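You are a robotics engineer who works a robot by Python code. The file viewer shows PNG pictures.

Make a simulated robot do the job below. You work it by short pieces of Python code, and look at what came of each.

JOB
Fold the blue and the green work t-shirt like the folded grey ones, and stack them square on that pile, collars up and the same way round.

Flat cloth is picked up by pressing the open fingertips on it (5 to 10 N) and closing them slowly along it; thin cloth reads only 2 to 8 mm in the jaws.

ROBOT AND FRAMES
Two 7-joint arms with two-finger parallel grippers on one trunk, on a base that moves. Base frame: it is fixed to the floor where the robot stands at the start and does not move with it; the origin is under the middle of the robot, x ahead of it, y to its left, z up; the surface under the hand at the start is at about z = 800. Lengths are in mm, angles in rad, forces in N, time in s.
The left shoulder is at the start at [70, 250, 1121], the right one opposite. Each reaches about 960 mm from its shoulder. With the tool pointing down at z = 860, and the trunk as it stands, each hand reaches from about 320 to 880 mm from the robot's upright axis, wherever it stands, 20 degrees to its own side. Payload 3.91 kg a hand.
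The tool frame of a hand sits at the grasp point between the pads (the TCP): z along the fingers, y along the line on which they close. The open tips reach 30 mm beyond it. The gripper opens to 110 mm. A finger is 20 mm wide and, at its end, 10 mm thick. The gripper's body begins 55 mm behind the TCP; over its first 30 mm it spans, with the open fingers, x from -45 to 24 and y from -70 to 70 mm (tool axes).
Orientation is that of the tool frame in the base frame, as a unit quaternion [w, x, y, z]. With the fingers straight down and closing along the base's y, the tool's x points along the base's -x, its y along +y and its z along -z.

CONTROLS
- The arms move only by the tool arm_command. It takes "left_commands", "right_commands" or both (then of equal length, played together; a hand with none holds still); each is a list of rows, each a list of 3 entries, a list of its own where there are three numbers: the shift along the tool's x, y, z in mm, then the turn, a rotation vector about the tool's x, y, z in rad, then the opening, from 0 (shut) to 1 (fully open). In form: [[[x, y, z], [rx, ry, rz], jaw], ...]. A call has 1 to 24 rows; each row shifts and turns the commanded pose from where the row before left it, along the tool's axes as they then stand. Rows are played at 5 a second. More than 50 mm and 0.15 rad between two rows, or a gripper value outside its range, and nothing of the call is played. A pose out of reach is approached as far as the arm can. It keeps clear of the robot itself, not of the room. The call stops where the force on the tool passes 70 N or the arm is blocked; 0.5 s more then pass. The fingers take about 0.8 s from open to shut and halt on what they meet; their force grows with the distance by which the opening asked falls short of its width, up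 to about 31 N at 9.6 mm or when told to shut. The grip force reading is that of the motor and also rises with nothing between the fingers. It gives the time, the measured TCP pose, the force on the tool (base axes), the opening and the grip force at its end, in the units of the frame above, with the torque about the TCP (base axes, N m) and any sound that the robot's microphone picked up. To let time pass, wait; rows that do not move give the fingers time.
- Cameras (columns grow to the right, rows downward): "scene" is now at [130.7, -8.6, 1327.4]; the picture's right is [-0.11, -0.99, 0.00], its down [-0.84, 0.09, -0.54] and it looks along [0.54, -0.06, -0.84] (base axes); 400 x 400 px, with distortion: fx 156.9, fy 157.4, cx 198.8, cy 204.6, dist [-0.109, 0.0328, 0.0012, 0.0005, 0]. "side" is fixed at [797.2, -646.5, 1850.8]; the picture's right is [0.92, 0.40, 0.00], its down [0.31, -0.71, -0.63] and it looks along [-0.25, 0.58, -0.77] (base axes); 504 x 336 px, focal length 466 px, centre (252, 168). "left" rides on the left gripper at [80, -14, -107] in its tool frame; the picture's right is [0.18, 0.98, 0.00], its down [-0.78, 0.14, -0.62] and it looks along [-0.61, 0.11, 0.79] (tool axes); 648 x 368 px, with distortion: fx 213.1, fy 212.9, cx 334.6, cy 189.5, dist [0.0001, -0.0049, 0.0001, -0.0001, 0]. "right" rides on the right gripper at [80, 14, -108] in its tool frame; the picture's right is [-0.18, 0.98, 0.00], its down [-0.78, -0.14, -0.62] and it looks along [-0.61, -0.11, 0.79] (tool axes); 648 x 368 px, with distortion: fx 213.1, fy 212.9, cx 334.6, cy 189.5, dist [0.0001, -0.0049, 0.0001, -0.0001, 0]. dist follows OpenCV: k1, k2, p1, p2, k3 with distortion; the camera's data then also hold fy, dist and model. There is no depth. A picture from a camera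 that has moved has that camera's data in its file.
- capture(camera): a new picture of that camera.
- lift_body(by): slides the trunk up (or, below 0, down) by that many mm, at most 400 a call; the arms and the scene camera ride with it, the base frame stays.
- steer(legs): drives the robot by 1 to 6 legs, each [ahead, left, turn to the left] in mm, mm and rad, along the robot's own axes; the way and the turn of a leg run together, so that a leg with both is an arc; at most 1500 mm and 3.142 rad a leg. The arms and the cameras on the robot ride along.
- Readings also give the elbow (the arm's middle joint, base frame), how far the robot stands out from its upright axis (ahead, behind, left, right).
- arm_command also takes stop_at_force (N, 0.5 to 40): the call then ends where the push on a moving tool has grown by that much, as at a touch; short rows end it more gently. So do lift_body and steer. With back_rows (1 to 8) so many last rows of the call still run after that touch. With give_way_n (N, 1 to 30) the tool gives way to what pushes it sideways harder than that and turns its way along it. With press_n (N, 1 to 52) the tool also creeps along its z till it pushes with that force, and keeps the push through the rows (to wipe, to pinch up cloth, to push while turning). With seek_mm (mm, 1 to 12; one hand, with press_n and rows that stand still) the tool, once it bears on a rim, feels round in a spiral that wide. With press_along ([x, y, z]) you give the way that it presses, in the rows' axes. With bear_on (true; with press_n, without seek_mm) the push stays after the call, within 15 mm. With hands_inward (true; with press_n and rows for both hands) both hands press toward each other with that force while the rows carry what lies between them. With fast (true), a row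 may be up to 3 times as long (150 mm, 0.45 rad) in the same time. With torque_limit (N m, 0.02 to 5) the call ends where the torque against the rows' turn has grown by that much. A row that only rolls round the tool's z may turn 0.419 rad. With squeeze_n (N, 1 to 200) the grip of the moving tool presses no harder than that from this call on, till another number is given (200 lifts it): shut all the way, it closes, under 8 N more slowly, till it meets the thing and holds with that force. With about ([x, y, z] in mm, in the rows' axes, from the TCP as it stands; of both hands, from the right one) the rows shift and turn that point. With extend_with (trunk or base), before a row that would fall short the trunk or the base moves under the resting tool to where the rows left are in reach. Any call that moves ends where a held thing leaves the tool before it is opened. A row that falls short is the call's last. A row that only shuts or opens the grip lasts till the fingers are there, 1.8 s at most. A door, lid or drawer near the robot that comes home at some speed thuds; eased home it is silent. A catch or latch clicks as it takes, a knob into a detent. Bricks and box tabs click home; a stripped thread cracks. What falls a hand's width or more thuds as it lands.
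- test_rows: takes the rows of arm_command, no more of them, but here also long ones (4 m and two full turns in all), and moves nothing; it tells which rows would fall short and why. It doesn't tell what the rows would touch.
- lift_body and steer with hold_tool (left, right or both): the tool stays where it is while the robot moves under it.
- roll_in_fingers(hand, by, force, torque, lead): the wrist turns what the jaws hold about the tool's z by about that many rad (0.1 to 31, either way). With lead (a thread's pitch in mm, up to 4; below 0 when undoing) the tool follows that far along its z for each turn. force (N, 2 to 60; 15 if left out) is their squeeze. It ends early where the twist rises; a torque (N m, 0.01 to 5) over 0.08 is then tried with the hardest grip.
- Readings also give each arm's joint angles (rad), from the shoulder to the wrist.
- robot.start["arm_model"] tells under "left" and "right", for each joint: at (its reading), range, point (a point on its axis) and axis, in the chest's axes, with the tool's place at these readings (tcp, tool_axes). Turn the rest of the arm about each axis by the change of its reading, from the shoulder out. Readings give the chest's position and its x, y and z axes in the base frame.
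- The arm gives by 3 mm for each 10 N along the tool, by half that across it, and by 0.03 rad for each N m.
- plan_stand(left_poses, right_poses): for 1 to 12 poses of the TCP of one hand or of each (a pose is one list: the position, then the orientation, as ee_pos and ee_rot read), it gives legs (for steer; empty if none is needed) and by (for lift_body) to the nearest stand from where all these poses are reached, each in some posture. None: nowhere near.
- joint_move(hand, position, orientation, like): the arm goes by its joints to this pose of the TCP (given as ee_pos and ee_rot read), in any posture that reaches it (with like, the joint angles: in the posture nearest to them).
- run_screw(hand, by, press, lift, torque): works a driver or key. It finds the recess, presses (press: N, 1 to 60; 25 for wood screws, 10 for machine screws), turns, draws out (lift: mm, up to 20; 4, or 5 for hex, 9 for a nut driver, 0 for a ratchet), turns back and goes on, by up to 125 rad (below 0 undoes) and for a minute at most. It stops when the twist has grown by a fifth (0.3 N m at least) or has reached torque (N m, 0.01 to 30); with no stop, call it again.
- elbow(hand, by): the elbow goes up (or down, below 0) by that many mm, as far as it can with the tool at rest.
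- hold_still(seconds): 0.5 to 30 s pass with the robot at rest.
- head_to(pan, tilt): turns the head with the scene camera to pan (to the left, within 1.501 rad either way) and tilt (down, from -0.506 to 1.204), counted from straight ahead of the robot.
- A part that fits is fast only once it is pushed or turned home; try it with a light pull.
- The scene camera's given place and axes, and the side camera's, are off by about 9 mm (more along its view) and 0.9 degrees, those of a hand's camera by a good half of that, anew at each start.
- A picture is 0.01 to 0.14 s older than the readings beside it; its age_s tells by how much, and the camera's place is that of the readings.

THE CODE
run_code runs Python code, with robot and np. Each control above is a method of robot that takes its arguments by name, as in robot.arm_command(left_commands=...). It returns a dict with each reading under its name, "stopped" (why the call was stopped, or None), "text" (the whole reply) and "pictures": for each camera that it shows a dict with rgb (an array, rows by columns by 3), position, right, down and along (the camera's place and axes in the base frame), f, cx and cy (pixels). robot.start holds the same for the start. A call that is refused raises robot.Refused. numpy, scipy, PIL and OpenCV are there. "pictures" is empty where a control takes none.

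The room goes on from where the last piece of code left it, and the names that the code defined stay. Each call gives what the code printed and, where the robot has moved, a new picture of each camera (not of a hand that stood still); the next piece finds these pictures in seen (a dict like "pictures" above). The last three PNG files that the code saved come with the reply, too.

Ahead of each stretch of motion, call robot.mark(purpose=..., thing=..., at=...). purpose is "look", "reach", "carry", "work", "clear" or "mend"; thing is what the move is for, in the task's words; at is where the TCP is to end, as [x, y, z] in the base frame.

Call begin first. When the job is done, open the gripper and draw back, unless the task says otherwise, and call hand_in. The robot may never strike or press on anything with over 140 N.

Request:
begin()

```text
The code runs in /workdir/runs/start0.
time_s: 0.0
left_ee_pos: [519.2, 184.4, 1091.1]
left_ee_rot: [0.003, -0.002, 1.0, 0.0]
left_wrist_force: [0.0, 0.0, 0.0]
left_wrist_torque: [0.0, 0.0, 0.0]
left_gripper_width: 110.0
left_grasp_force: 0.0
left_joint angles: [1.927, 0.768, -1.578, 1.913, 1.887, -1.703, 1.168]
left_elbow: [352.9, 514.1, 1226.0]
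right_ee_pos: [420.4, -270.9, 1050.4]
right_ee_rot: [-0.004, 0.001, 1.0, 0.0]
right_wrist_force: [0.0, 0.0, 0.0]
right_wrist_torque: [0.0, 0.0, 0.0]
right_gripper_width: 110.0
right_grasp_force: 0.1
right_joint angles: [1.943, 1.107, -1.613, 2.251, -1.253, 1.693, -1.981]
right_elbow: [254.0, -599.0, 1192.0]
trunk travel left (down, up): [-556.0, 384.0]
robot x, y, heading: [0.2, 2.3, 0.006]
stands out: [570.0, 290.0, 580.0, 670.0]
chest position: [3.8, -0.5, 1120.7]
chest axes: [[1.0, 0.0, -0.0034], [0.0, 1.0, 0.0004], [0.0034, -0.0004, 1.0]]
head pan, tilt: [-0.105, 0.998]
at 0 s; pictures: scene, right, left, side
```

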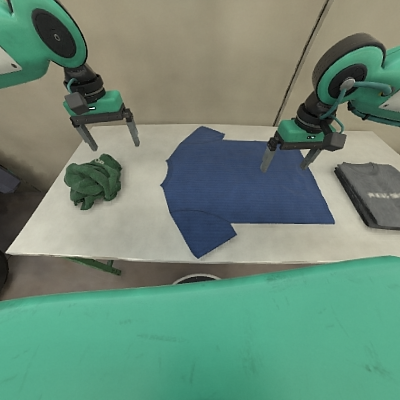

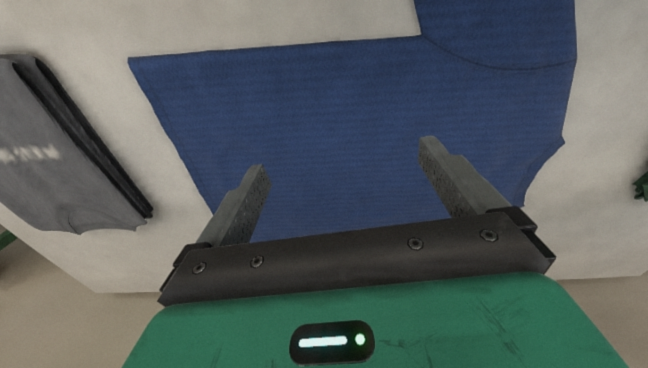

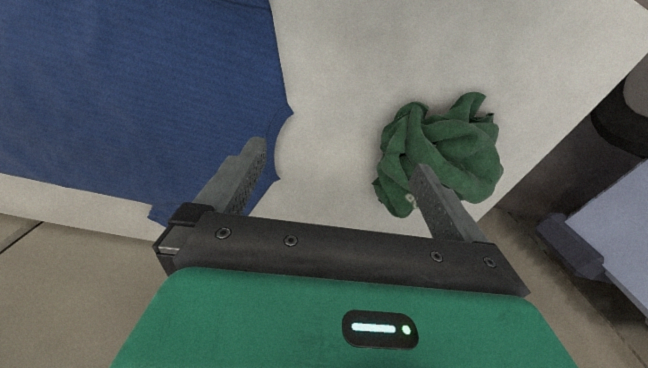

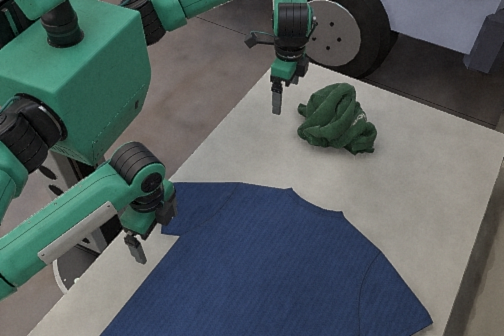

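```python
import cv2, pickle, os
from PIL import Image
print(robot.start.keys())
P=robot.start['pictures']
for k,v in P.items():
    print(k,{a:(b if a!='rgb' else b.shape) for a,b in v.items()})
print(robot.start['arm_model'])
def save(name,im,s=1):
    if s!=1: im=cv2.resize(im,None,fx=s,fy=s,interpolation=cv2.INTER_CUBIC)
    Image.fromarray(im).save(name)
save('a.png',P['scene']['rgb'],3)
save('b.png',P['side']['rgb'],2.5)
print(os.getcwd())
```

```text
dict_keys(['stopped', 'text', 'time_s', 'left_ee_pos', 'left_ee_rot', 'left_wrist_force', 'left_wrist_torque', 'left_gripper_width', 'left_grasp_force', 'left_joint angles', 'left_elbow', 'right_ee_pos', 'right_ee_rot', 'right_wrist_force', 'right_wrist_torque', 'right_gripper_width', 'right_grasp_force', 'right_joint angles', 'right_elbow', 'trunk travel left (down, up)', 'robot x, y, heading', 'stands out', 'chest position', 'chest axes', 'head pan, tilt', 'pictures', 'arm_model'])
scene {'position': array([ 130.7,   -8.6, 1327.4]), 'right': array([-0.1051, -0.9945,  0.    ]), 'down': array([-0.8382,  0.0886, -0.5382]), 'along': array([ 0.5352, -0.0565, -0.8428]), 'f': 156.9, 'cx': 198.8, 'cy': 204.6, 'fy': 157.4, 'dist': array([-0.109 ,  0.0328,  0.0012,  0.0005,  0.    ]), 'model': 'radial', 'age_s': 0.125, 'rgb': (400, 400, 3)}
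right {'position': array([ 341.3, -256. , 1157.6]), 'right': array([ 0.1797,  0.9838, -0.002 ]), 'down': array([ 0.7807, -0.1413,  0.6087]), 'along': array([ 0.5985, -0.1109, -0.7934]), 'f': 213.1, 'cx': 334.6, 'cy': 189.5, 'fy': 212.9, 'dist': array([ 0.0001, -0.0049,  0.0001, -0.0001,  0.    ]), 'model': 'radial', 'age_s': 0.136, 'rgb': (368, 648, 3)}
left {'position': array([ 438.1,  170.1, 1198.9]), 'right': array([-0.1809,  0.9835, -0.0022]), 'down': array([0.7717, 0.1434, 0.6196]), 'along': array([ 0.6097,  0.1104, -0.7849]), 'f': 213.1, 'cx': 334.6, 'cy': 189.5, 'fy': 212.9, 'dist': array([ 0.0001, -0.0049,  0.0001, -0.0001,  0.    ]), 'model': 'radial', 'age_s': 0.139, 'rgb': (368, 648, 3)}
side {'position': array([ 797.2, -646.5, 1850.8]), 'right': array([0.9168, 0.3993, 0.    ]), 'down': array([ 0.3093, -0.7102, -0.6324]), 'along': array([-0.2525,  0.5798, -0.7746]), 'f': 465.7, 'cx': 252.0, 'cy': 168.0, 'age_s': 0.132, 'rgb': (336, 504, 3)}
{'left': {'at': [1.92649, 0.76864, -1.57813, 1.91358, 1.886, -1.70414, 1.16832], 'range': [[-1.15192, 2.96706], [-0.40143, 2.56563], [-2.56563, 2.56563], [0.03491, 2.51327], [-2.86234, 2.86234], [-2.00713, 2.00713], [-3.00197, 3.00197]], 'point': [[66.2, 174.8, 0.5], [66.2, 250.4, 0.5], [146.9, 333.9, 30.7], [348.4, 514.2, 106.1], [411.6, 414.6, 129.0], [509.5, 185.5, 164.0], [510.2, 185.4, 109.0]], 'axis': [[0.0, -1.0, 0.0004], [-0.3514, 0.0004, 0.9362], [-0.673, -0.6953, -0.2523], [0.3467, 0.0049, -0.938], [-0.3892, 0.9106, -0.1391], [-0.9189, -0.3944, -0.0112], [-0.0127, 0.0014, 0.9999]], 'slides': [False, False, False, False, False, False, False], 'tcp': [511.9, 185.2, -26.0], 'tool_axes': [[-0.9999, -0.0029, -0.0127], [-0.0029, 1.0, -0.0014], [0.0127, -0.0014, -0.9999]]}, 'right': {'at': [1.94238, 1.10724, -1.61268, 2.2513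, -1.2535, 1.69314, -1.98025], 'range': [[-1.15192, 2.96706], [-0.40143, 2.56563], [-2.56563, 2.56563], [0.03491, 2.51327], [-2.86234, 2.86234], [-2.00713, 2.00713], [-3.00197, 3.00197]], 'point': [[66.2, -174.0, 0.6], [66.2, -249.6, 0.7], [116.1, -356.9, 20.3], [249.5, -598.4, 72.0], [313.6, -498.9, 92.5], [413.4, -270.0, 122.9], [413.3, -270.0, 67.9]], 'axis': [[0.0, -1.0, 0.0004], [0.3662, -0.0003, -0.9305], [0.4161, -0.8944, 0.1641], [-0.331, 0.0191, 0.9434], [0.3965, 0.9101, 0.1207], [-0.9168, 0.3993, 0.001], [-0.0015, -0.0008, -1.0]], 'slides': [False, False, False, False, False, False, False], 'tcp': [413.1, -270.1, -67.1], 'tool_axes': [[-1.0, 0.0013, 0.0015], [0.0013, 1.0, -0.0008], [-0.0015, -0.0008, -1.0]]}}
/workdir/runs/start0
at 0 s; pictures: a.png, b.png
```

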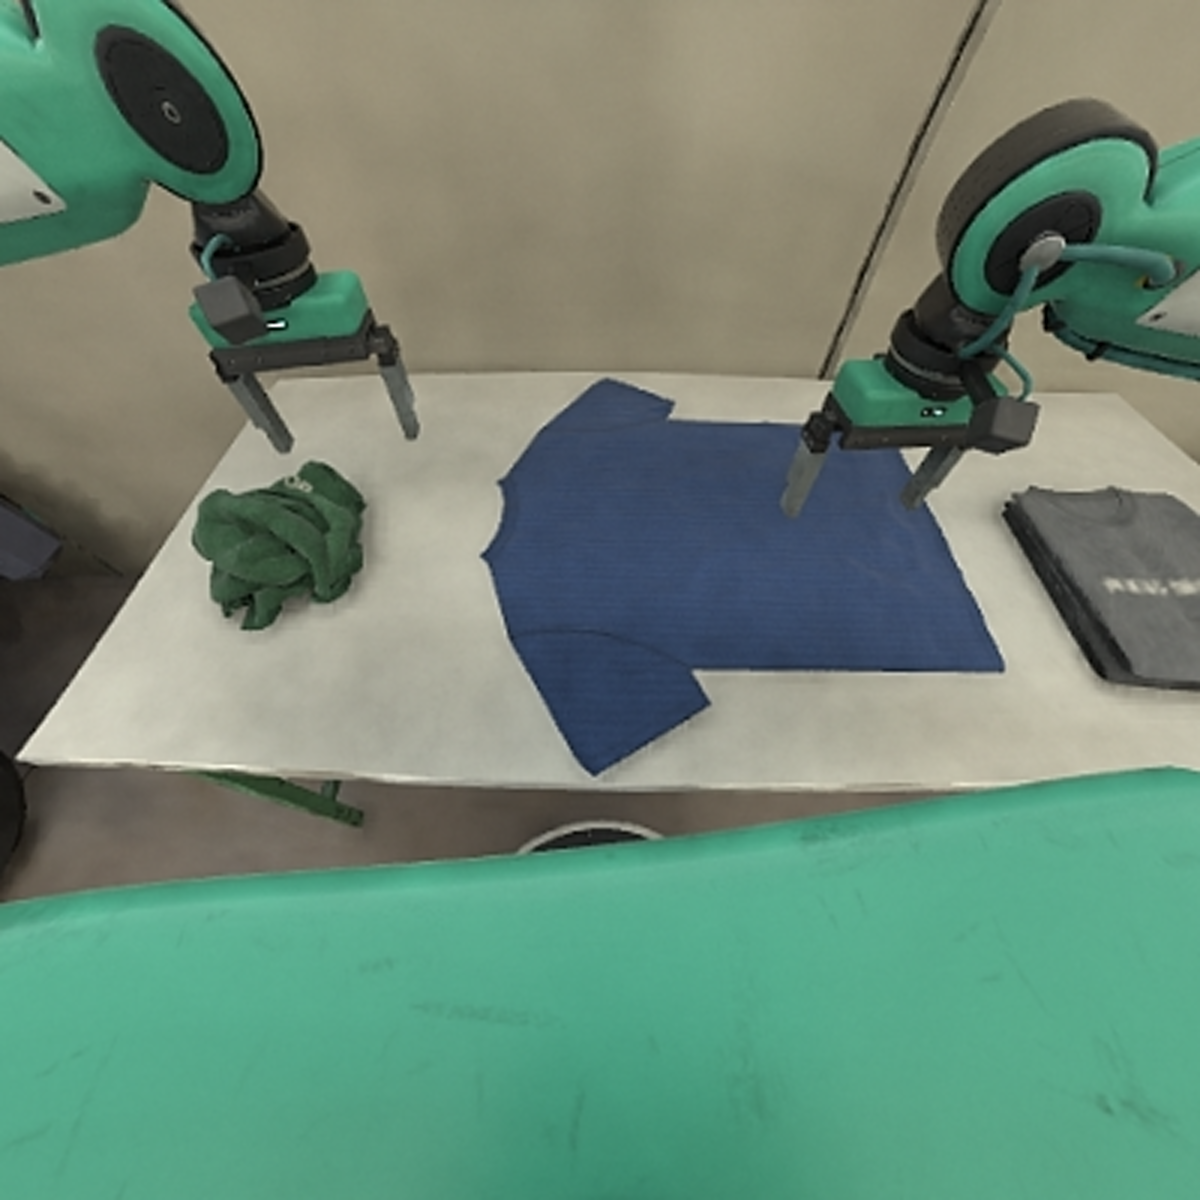

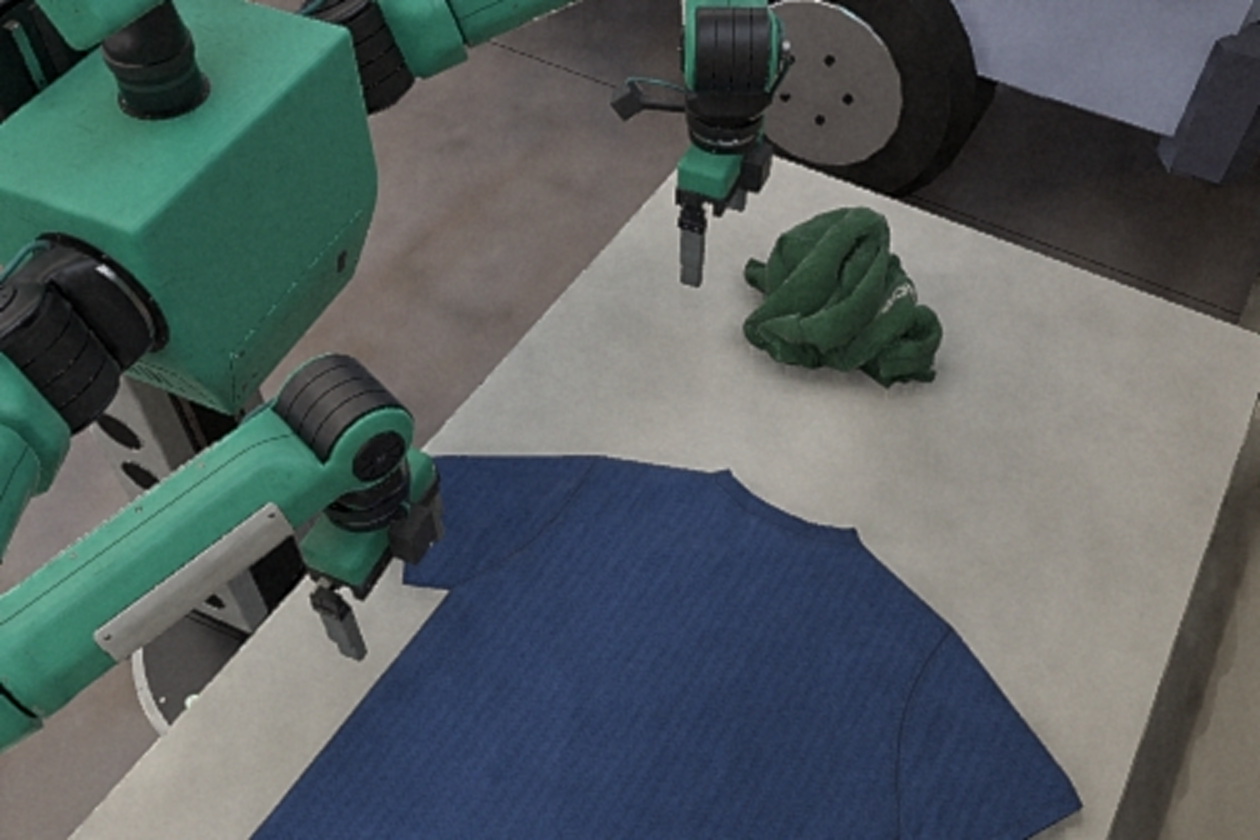

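```python
from scipy.spatial.transform import Rotation as Rot, Slerp
def K_of(c): return np.array([[c['f'],0,c['cx']],[0,c.get('fy',c['f']),c['cy']],[0,0,1.]])
def D_of(c): return np.array(c.get('dist',np.zeros(5)),float)
def Rc(c): return np.array([c['right'],c['down'],c['along']],float)
def proj(c,pts):
    pts=np.asarray(pts,float); sh=pts.shape[:-1]
    q=(pts.reshape(-1,3)-c['position'])@Rc(c).T
    z=q[:,2]; x=q[:,0]/z; y=q[:,1]/z
    k1,k2,p1,p2,k3=D_of(c); r2=x*x+y*y
    d=1+k1*r2+k2*r2**2+k3*r2**3
    xd=x*d+2*p1*x*y+p2*(r2+2*x*x); yd=y*d+p1*(r2+2*y*y)+2*p2*x*y
    u=c['f']*xd+c['cx']; v=c.get('fy',c['f'])*yd+c['cy']
    bad=(z<=1)|(r2>4.2)
    u[bad]=-1e4; v[bad]=-1e4
    return np.stack([u,v],-1).reshape(sh+(2,))
def ray(c,uv):
    p=cv2.undistortPointsIter(np.array([[uv]],float),K_of(c),D_of(c),None,None,(3,100,1e-9))[0,0]
    d=np.array([p[0],p[1],1.])@Rc(c)
    return d/np.linalg.norm(d)
def bp(c,uv,z=800):
    d=ray(c,uv); t=(z-c['position'][2])/d[2]
    return c['position']+t*d
def tri(obs):
    A=np.zeros((3,3));b=np.zeros(3)
    for c,uv in obs:
        d=ray(c,uv);M=np.eye(3)-np.outer(d,d);A+=M;b+=M@c['position']
    p=np.linalg.solve(A,b)
    return p,[round(float(np.linalg.norm(np.cross(ray(c,uv),p-c['position']))),1) for c,uv in obs]
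def ortho(c,xr=(200,1200),yr=(-1200,800),z=800,s=0.7,grid=100):
    H=int((xr[1]-xr[0])*s);W=int((yr[1]-yr[0])*s)
    X=xr[1]-np.arange(H)/s;Y=yr[1]-np.arange(W)/s
    YY,XX=np.meshgrid(Y,X)
    uv=proj(c,np.stack([XX,YY,np.full_like(XX,z)],-1)).astype(np.float32)
    im=cv2.remap(c['rgb'],uv[...,0],uv[...,1],cv2.INTER_CUBIC)
    if grid:
        ov=im.copy()
        for x in range(int(np.ceil(xr[0]/grid)*grid),int(xr[1])+1,grid):
            r=int((xr[1]-x)*s);cv2.line(ov,(0,r),(W,r),(255,255,0),1)
        for y in range(int(np.ceil(yr[0]/grid)*grid),int(yr[1])+1,grid):
            q=int((yr[1]-y)*s);cv2.line(ov,(q,0),(q,H),(255,255,0),1)
        im=cv2.addWeighted(im,.75,ov,.25,0)
        for x in range(int(np.ceil(xr[0]/grid)*grid),int(xr[1])+1,grid):
            r=int((xr[1]-x)*s);cv2.putText(im,str(x),(2,r-2),0,.4,(255,0,0),1)
        for y in range(int(np.ceil(yr[0]/grid)*grid),int(yr[1])+1,grid):
            q=int((yr[1]-y)*s);cv2.putText(im,str(y),(q+2,12),0,.4,(255,0,0),1)
    return im
save('a.png',ortho(P['scene']))
save('b.png',ortho(P['side']))
save('c.png',np.vstack([ortho(P['right']),ortho(P['left'])]))
```

```text
at 0 s; pictures: a.png, b.png, c.png
```

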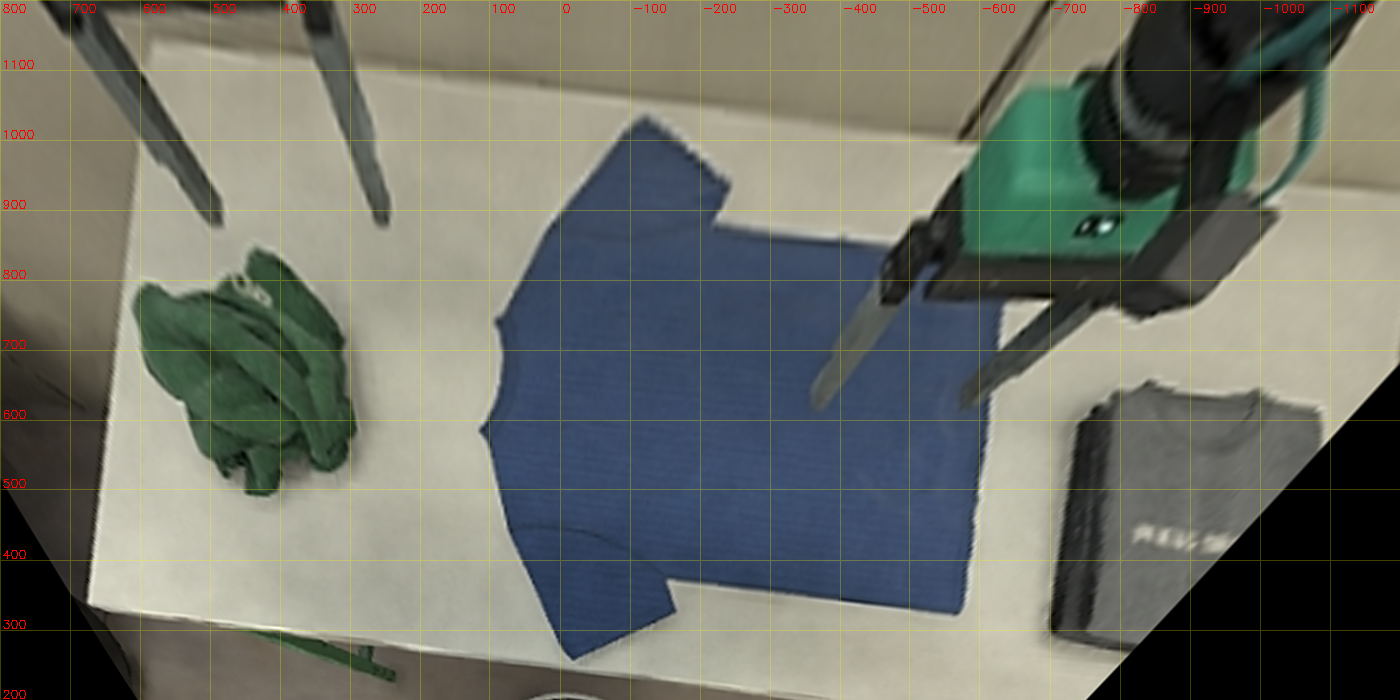

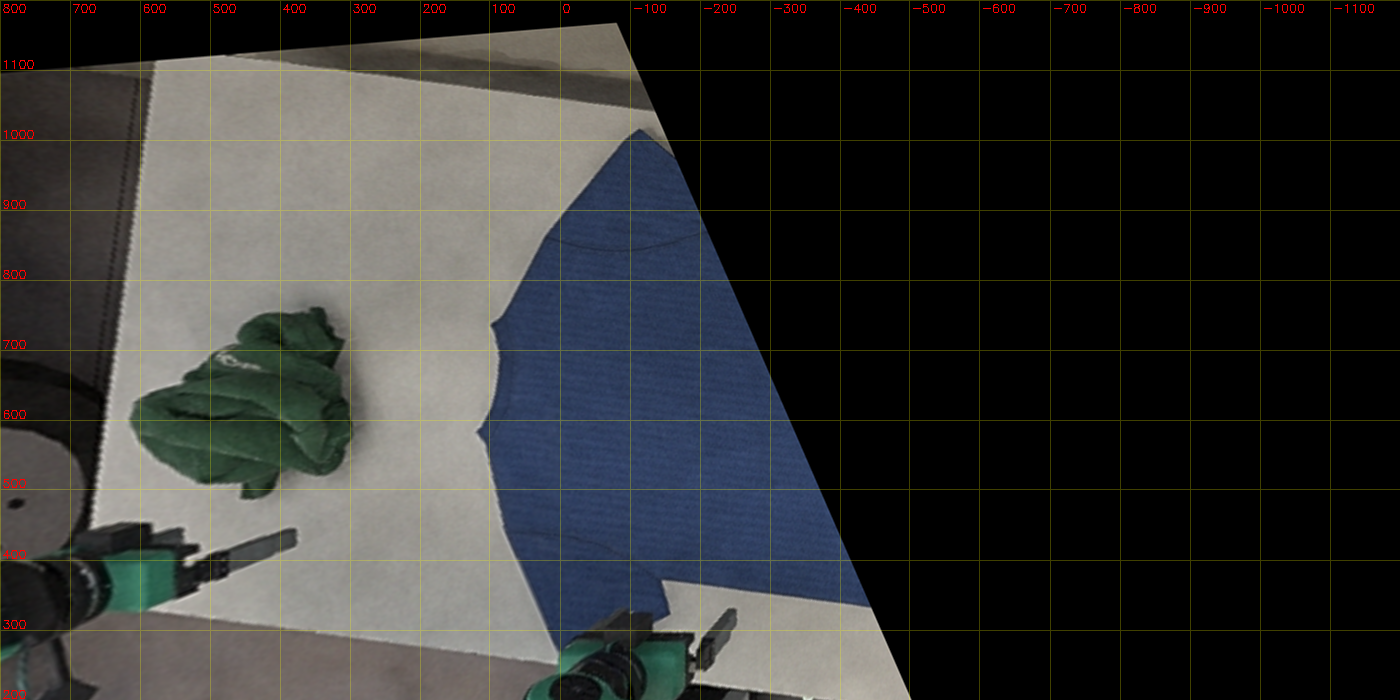

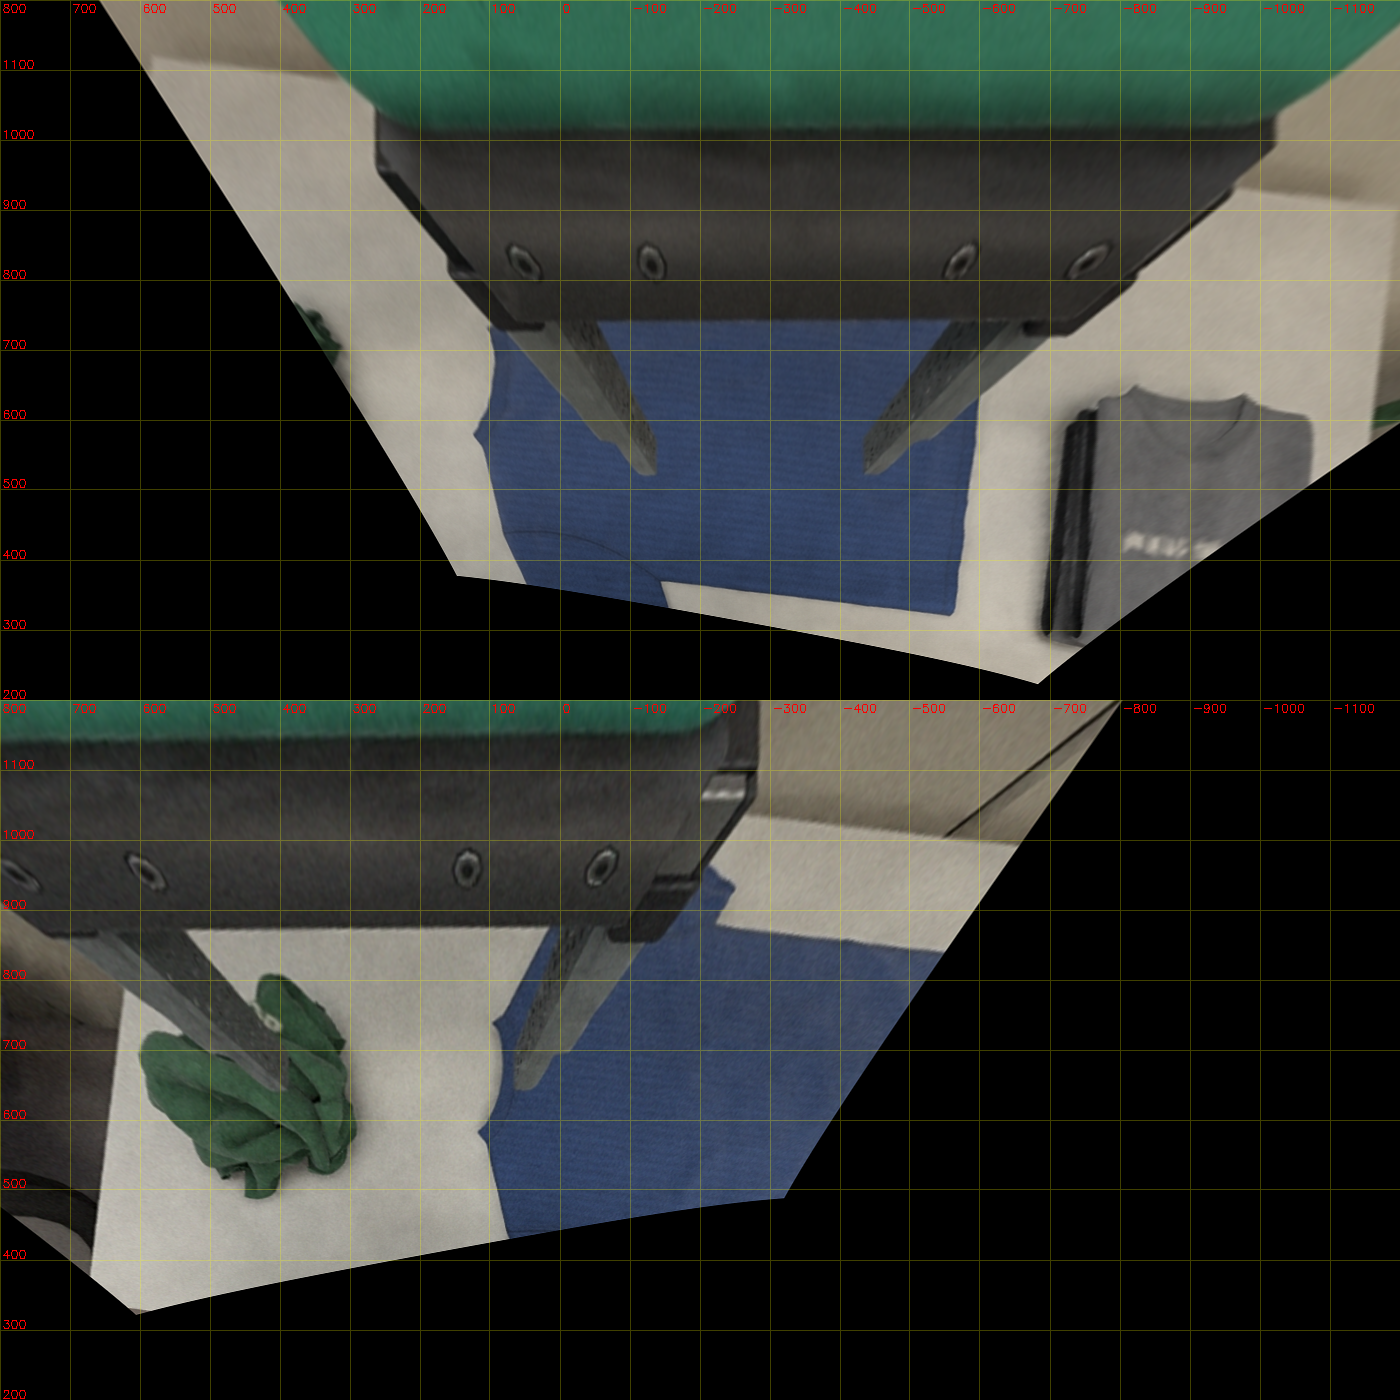

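```python
import time
robot.mark(purpose="look",thing="pile of folded grey t-shirts",at=[420,-271,1050])
t0=time.time()
r=robot.head_to(pan=-0.85,tilt=0.85)
print(r['text'],time.time()-t0)
c=robot.capture(camera='scene')['pictures']['scene']
C_pile0=c
save('a.png',c['rgb'],3)
save('b.png',ortho(c,xr=(100,800),yr=(-1250,-500),z=850,s=1.5,grid=50))
```

```text
time_s: 1.5
left_ee_pos: [519.4, 184.1, 1091.3]
left_ee_rot: [0.003, -0.002, 1.0, 0.0]
left_wrist_force: [0.1, 0.1, 0.0]
left_wrist_torque: [-0.02, 0.01, 0.0]
left_gripper_width: 110.0
left_grasp_force: 0.0
left_joint angles: [1.927, 0.768, -1.578, 1.913, 1.887, -1.705, 1.168]
left_elbow: [353.0, 512.9, 1226.1]
right_ee_pos: [420.5, -271.2, 1050.6]
right_ee_rot: [-0.004, 0.001, 1.0, 0.0]
right_wrist_force: [0.0, 0.1, -0.1]
right_wrist_torque: [-0.02, 0.0, 0.0]
right_gripper_width: 110.0
right_grasp_force: 0.1
right_joint angles: [1.943, 1.108, -1.613, 2.25, -1.253, 1.693, -1.981]
right_elbow: [253.1, -599.1, 1191.9]
trunk travel left (down, up): [-556.0, 384.0]
robot x, y, heading: [0.2, 2.3, 0.006]
stands out: [570.0, 290.0, 580.0, 670.0]
chest position: [3.8, -0.5, 1120.7]
chest axes: [[1.0, 0.0, -0.0034], [0.0, 1.0, 0.0004], [0.0034, -0.0004, 1.0]]
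head pan, tilt: [-0.85, 0.85] 0.9141316413879395
at 2 s; pictures: scene, side, a.png, b.png
```

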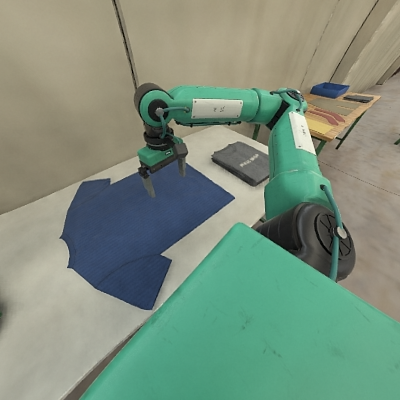

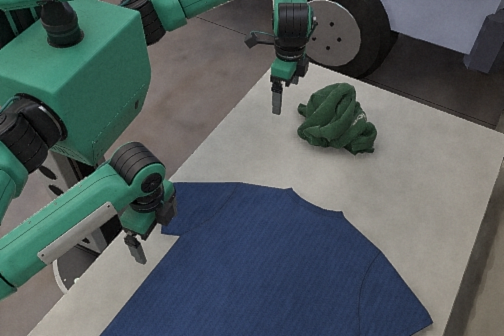

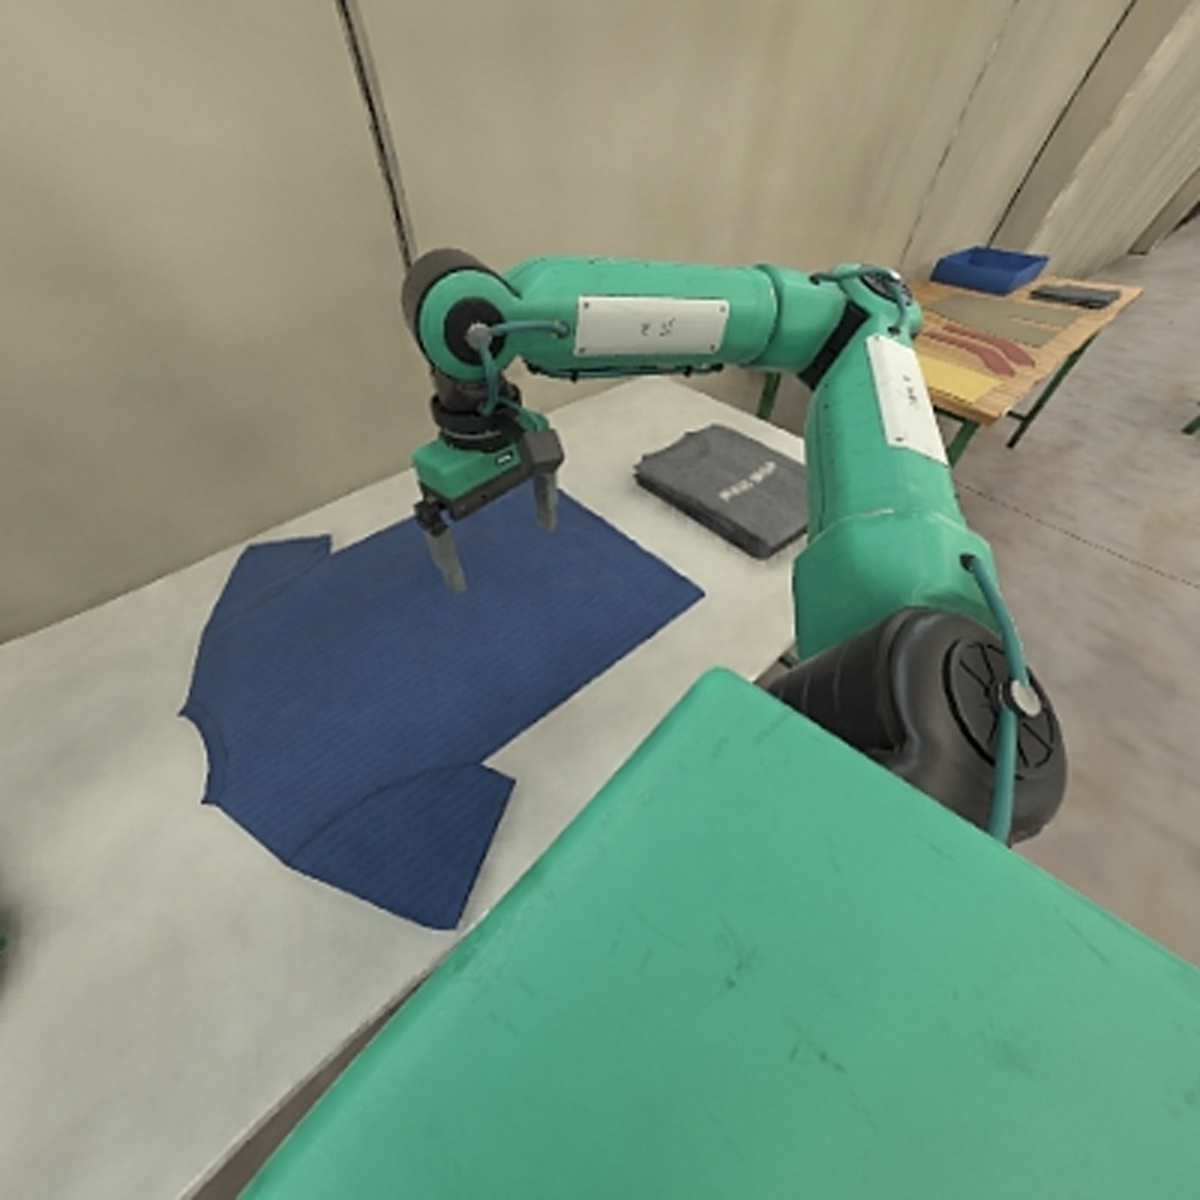

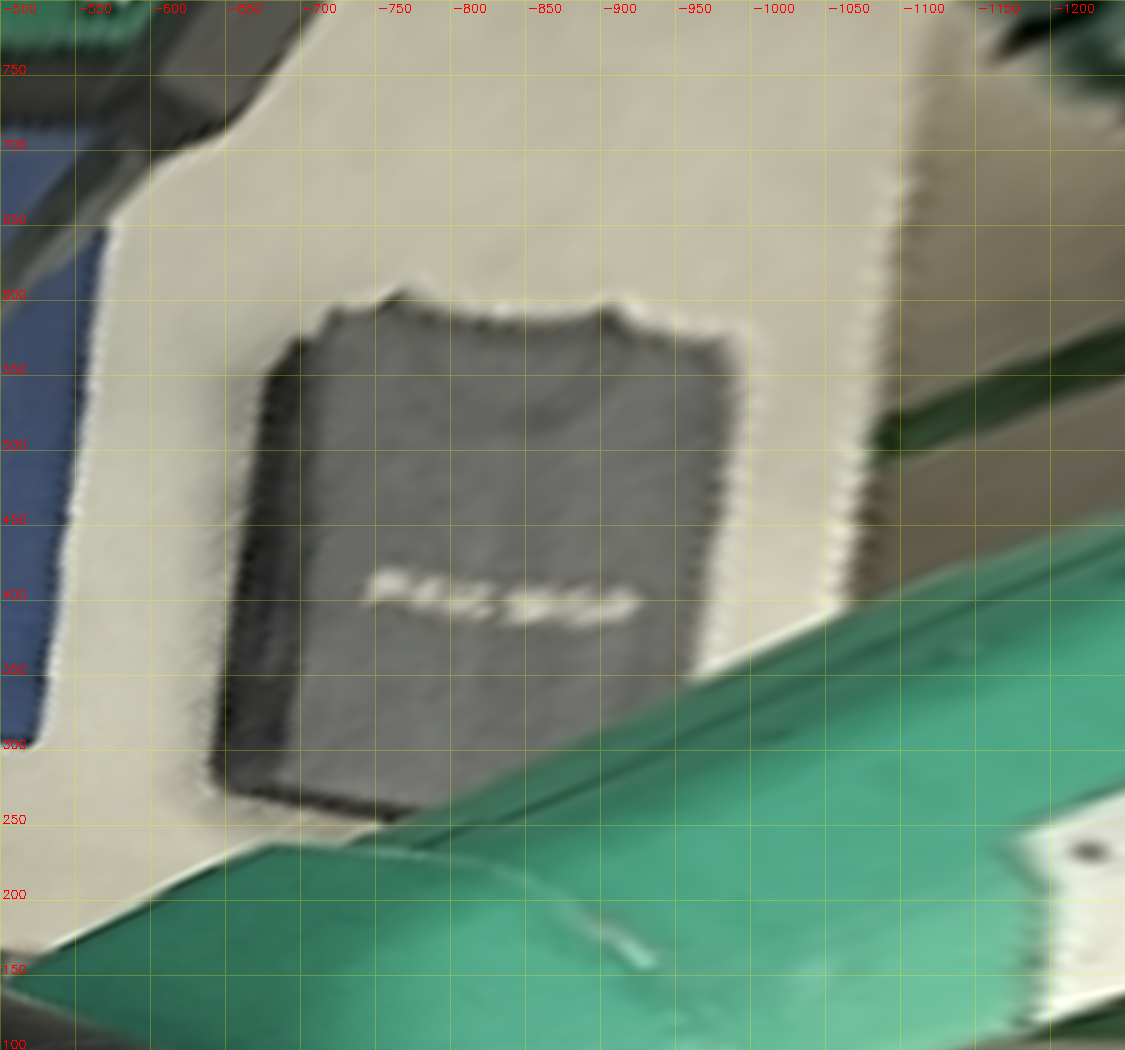

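```python
TH=-0.113
RT=Rot.from_euler('z',TH).as_matrix()
def T2B(p): return np.asarray(p,float)@RT.T
def B2T(p): return np.asarray(p,float)@RT
def camT(c):
    d=dict(c)
    for k in ('position','right','down','along'): d[k]=B2T(c[k])
    return d
def oT(c,**k): return ortho(camT(c),**k)
kw=dict(xr=(200,1100),yr=(-700,300),s=1.2,grid=50)
save('a.png',oT(P['scene'],**kw))
save('b.png',oT(C_pile0,**kw))
print('chest corner',tri([(C_pile0,(718/3,668/3)),(P['side'],(140/2.5,245/2.5))]))
im=cv2.resize(P['side']['rgb'][100:336,0:200],None,fx=5,fy=5,interpolation=cv2.INTER_CUBIC)
im=np.clip(im.astype(float)*1.5,0,255).astype(np.uint8)
for (x,y),col in zip([(0,0),(100,0),(100,-80),(0,-80),(100,80)],[(255,0,0),(255,255,0),(0,255,255),(255,0,255),(255,255,255)]):
    for z in range(300,1000,100):
        u=(proj(P['side'],[x,y,z])-[0,100])*5
        cv2.circle(im,tuple(int(a) for a in u),4,col,-1); cv2.putText(im,str(z),(int(u[0])+5,int(u[1])),0,.4,col,1)
save('c.png',im)
```

```text
chest corner (array([ 143.78884905, -157.62620561, 1207.51049393]), [5.0, 5.0])
at 2 s; pictures: a.png, b.png, c.png
```

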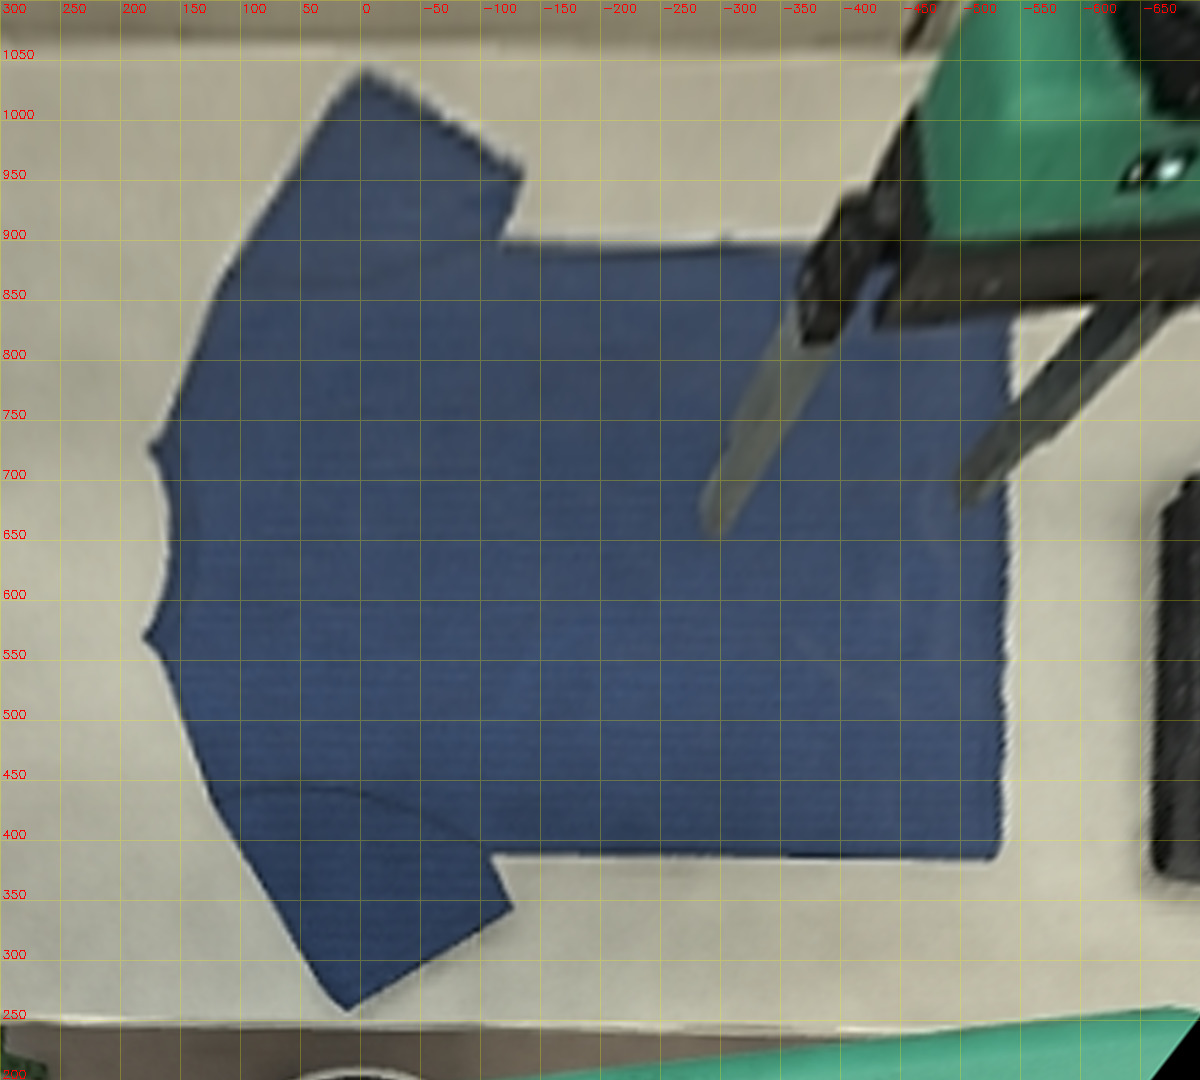

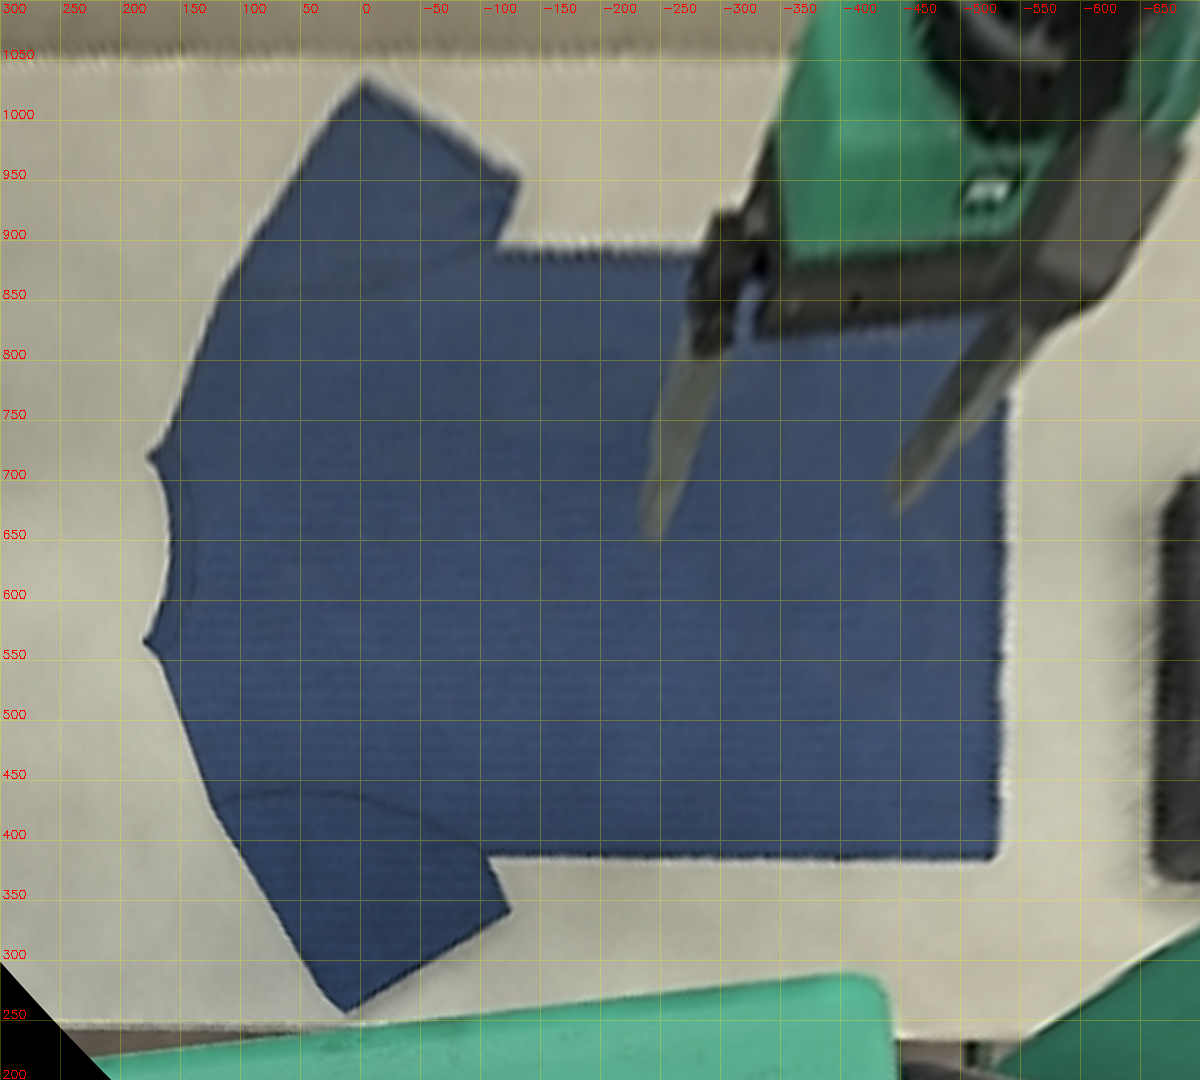

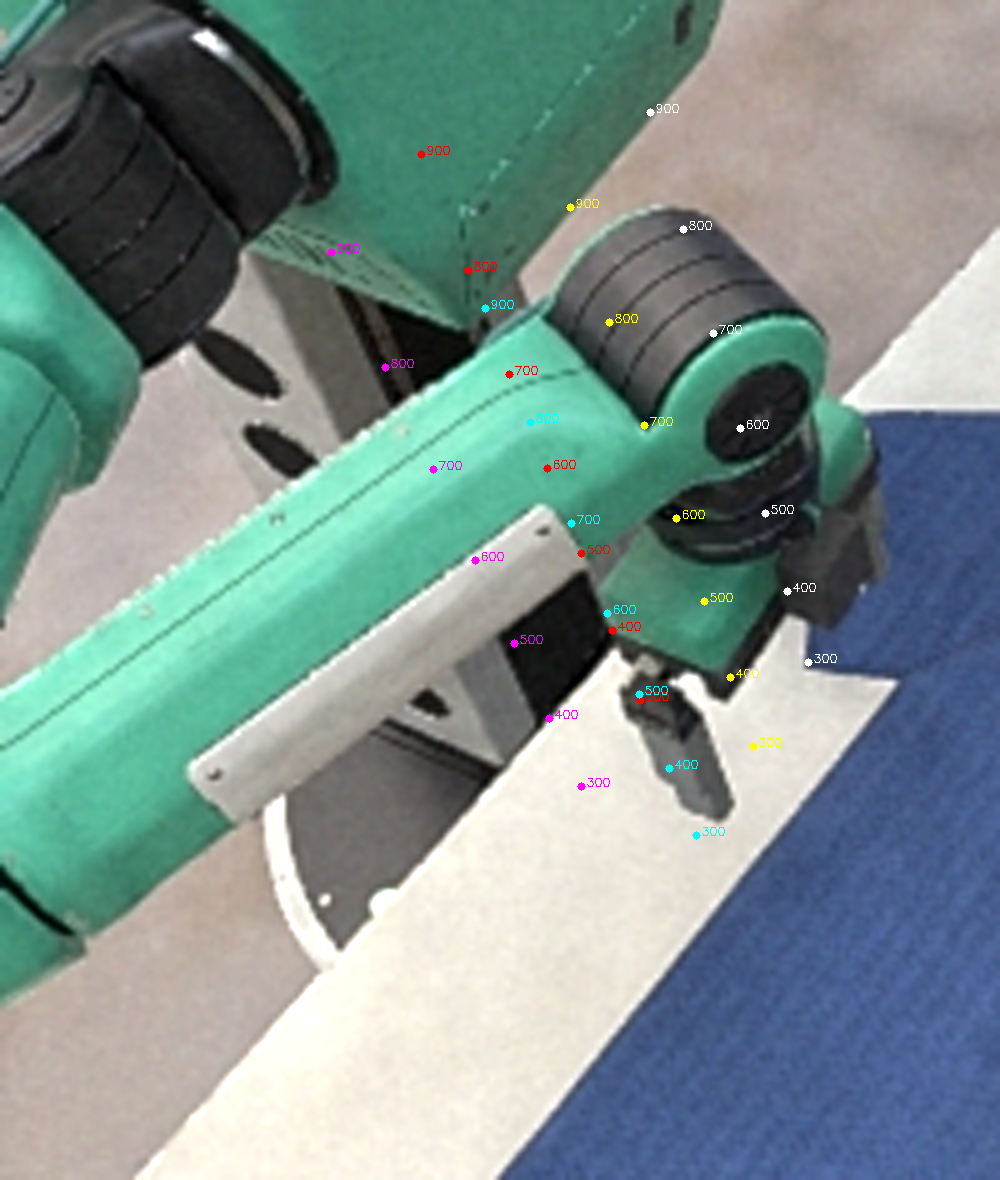

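```python
S=dict(r)
R0=np.array([[-1.,0,0],[0,1,0],[0,0,-1]])
def ori(yaw=0,fwd=0,side=0,roll=0):
    # degrees; fwd: fingers point away from the robot; side: fingers point to the left
    return (Rot.from_euler('z',yaw,degrees=True)*Rot.from_euler('y',-fwd,degrees=True)*Rot.from_euler('x',side,degrees=True)).as_matrix()@R0@Rot.from_euler('z',roll,degrees=True).as_matrix()
def q2R(q): return Rot.from_quat([q[1],q[2],q[3],q[0]]).as_matrix()
def R2q(R):
    q=Rot.from_matrix(R).as_quat(); return [q[3],q[0],q[1],q[2]]
JAW={'left':110.,'right':110.}
def cur(h):
    R=RT.T@q2R(S[h+'_ee_rot']); p=B2T(S[h+'_ee_pos'])
    return (p+30*R[:,2],R,JAW[h])          # fingertip point in table frame
def tcpB(w): return [round(float(a)) for a in T2B(np.asarray(w[0],float)-30*w[1][:,2])]
def rows_of(start,ws):
    out=[];p,R=start[0]-30*start[1][:,2],start[1]
    for (t,R2,j) in ws:
        p2=np.asarray(t,float)-30*R2[:,2]
        out.append([[float(a) for a in R.T@(p2-p)],[float(a) for a in Rot.from_matrix(R.T@R2).as_rotvec()],float(np.clip(j/110,0,1))])
        p,R=p2,R2
    return out
def upd(r):
    global S
    S=dict(S);S.update(r);return r
def rob():
    x,y,h=S['robot x, y, heading'];p=B2T([x,y,0]);return np.array([p[0],p[1],h-TH])
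def show(r=None):
    r=r or S
    for h in('left','right'):
        c_=cur(h)
        print(h,'tip',np.round(c_[0],1),'z-axis',np.round(c_[1][:,2],2),'w',S[h+'_gripper_width'],'gf',S[h+'_grasp_force'],'F',S[h+'_wrist_force'])
    print('t',S['time_s'],'stopped',r.get('stopped'),'robot',np.round(rob(),3),'chest z',S['chest position'][2])
from scipy.interpolate import PchipInterpolator, CubicSpline
def dense(keys,N=400,u=None):
    ps=np.array([k[0] for k in keys],float);Rs=Rot.from_matrix(np.array([k[1] for k in keys]));js=np.array([k[2] for k in keys],float)
    if u is None:
        d=np.linalg.norm(np.diff(ps,axis=0),axis=1)+100*(Rs[:-1].inv()*Rs[1:]).magnitude()+1e-3
        u=np.r_[0,np.cumsum(d)]/d.sum()
    f=PchipInterpolator(u,ps);sl=Slerp(u,Rs)
    return lambda s:(f(s),sl(float(np.clip(s,0,1))).as_matrix(),float(np.interp(s,u,js)))
def sample(fs,step=42,rstep=0.13,nmin=2,ease=True):
    # common timing for all functions in fs, with soft start and end
    ss=np.linspace(0,1,301);cost=np.zeros(300)
    for f in fs:
        W=[f(s) for s in ss];pp=np.array([w[0]-30*w[1][:,2] for w in W]);Rs=Rot.from_matrix(np.array([w[1] for w in W]))
        cost=np.maximum(cost,np.maximum(np.linalg.norm(np.diff(pp,axis=0),axis=1)/step,(Rs[:-1].inv()*Rs[1:]).magnitude()/rstep))
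    cc=np.r_[0,np.cumsum(cost+1e-6)]
    n=max(nmin,int(np.ceil(cc[-1]+(1 if ease else 0))))
    w=np.ones(n)
    if ease and n>2: w[0]=w[-1]=.5
    t=np.cumsum(w)/w.sum()*cc[-1]
    sv=np.interp(t,cc,ss)
    return [[f(s) for s in sv] for f in fs]
def plan(L=None,R=None,u=None,**k):
    hs=[(h,K) for h,K in(('left',L),('right',R)) if K is not None]
    fs=[K if callable(K) else dense([cur(h)]+list(K),u=u) for h,K in hs]
    return dict(zip([h for h,_ in hs],sample(fs,**k)))
def play(W,test=False,**kw):
    rows={h:rows_of(cur(h),w) for h,w in W.items()}
    n=len(next(iter(rows.values())))
    if test:
        if n>24:
            idx=np.unique(np.round(np.linspace(0,n-1,24)).astype(int))
            rows={h:rows_of(cur(h),[w[i] for i in idx]) for h,w in W.items()}
        t=robot.test_rows(**{h+'_commands':v for h,v in rows.items()});print(n,'rows:',t['text']);return t
    k=int(np.ceil(n/24));cuts=np.round(np.linspace(0,n,k+1)).astype(int)
    for a,b in zip(cuts[:-1],cuts[1:]):
        r=upd(robot.arm_command(**{h+'_commands':v[a:b] for h,v in rows.items()},**kw))
        for h in W: JAW[h]=W[h][b-1][2]
        if r['stopped']: print('STOPPED',r['stopped']);break
    return r
def leg_to(X,Y,head=0.):
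    x,y,h=rob();dh=head-h
    d=np.array([[np.cos(h),np.sin(h)],[-np.sin(h),np.cos(h)]])@np.array([X-x,Y-y])
    if abs(dh)>1e-4:
        M=np.array([[np.sin(dh),-(1-np.cos(dh))],[1-np.cos(dh),np.sin(dh)]])/dh;d=np.linalg.solve(M,d)
    return [float(d[0]),float(d[1]),float(dh)]
def as_if(w,stand):
    # pose w seen from a stand (X,Y,heading), put relative to where the robot stands now
    x,y,h=rob();Q=Rot.from_euler('z',h-stand[2]).as_matrix()
    return (Q@(np.asarray(w[0],float)-[stand[0],stand[1],0])+[x,y,0],Q@w[1],w[2])
def test_at(stand,L=None,R=None):
    W={h:[as_if(w,stand) for w in K] for h,K in(('left',L),('right',R)) if K is not None}
    return play(W,test=True)
show()
test_at((-30,-270,0),L=[((302,-28,860),ori(),50),((302,-28,803),ori(),50),((503,-28,990),ori(),0),((704,-28,815),ori(fwd=-10),0)],
        R=[((397,-492,860),ori(fwd=20),50),((397,-492,803),ori(fwd=20),50),((503,-492,900),ori(),0),((609,-492,815),ori(fwd=-30),0)])
test_at((170,-270,0),L=[((985,-35,860),ori(fwd=10),50),((985,-35,803),ori(fwd=10),50),((783,-35,990),ori(fwd=20),0),((581,-35,815),ori(fwd=30),0)],
        R=[((885,-500,860),ori(),50),((885,-500,803),ori(),50),((783,-500,900),ori(fwd=20),0),((681,-500,815),ori(fwd=35),0)])
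print('leg foot',B2T(bp(P['scene'],(358/3,820/3),0)))
```

```text
left tip [ 495.5  241.5 1061.3] z-axis [ 0.01  0.   -1.  ] w 110.0 gf 0.0 F [0.1, 0.1, 0.0]
right tip [ 448.2 -222.1 1020.6] z-axis [-0.01 -0.   -1.  ] w 110.0 gf 0.1 F [0.0, 0.1, -0.1]
t 1.5 stopped None robot [-0.061  2.308  0.119] chest z 1120.7
4 rows: left hand would fall short: row 1, 2 (row 1: joint 4 at its end (1 is at the shoulder); short by 25.0 mm and 0.0 rad; another posture of the arm reaches the last pose; with extend_with the robot looks for a place from which the rows are in reach)
4 rows: left hand would fall short: row 4 (row 4: joint 4 at its end (1 is at the shoulder); short by 40.0 mm and 0.035 rad; the last pose is in reach with the trunk moved by 50.0 mm; with extend_with the robot looks for a place from which the rows are in reach)
leg foot [312.77449912 654.72618869   0.        ]
at 2 s; pictures: scene, side
```

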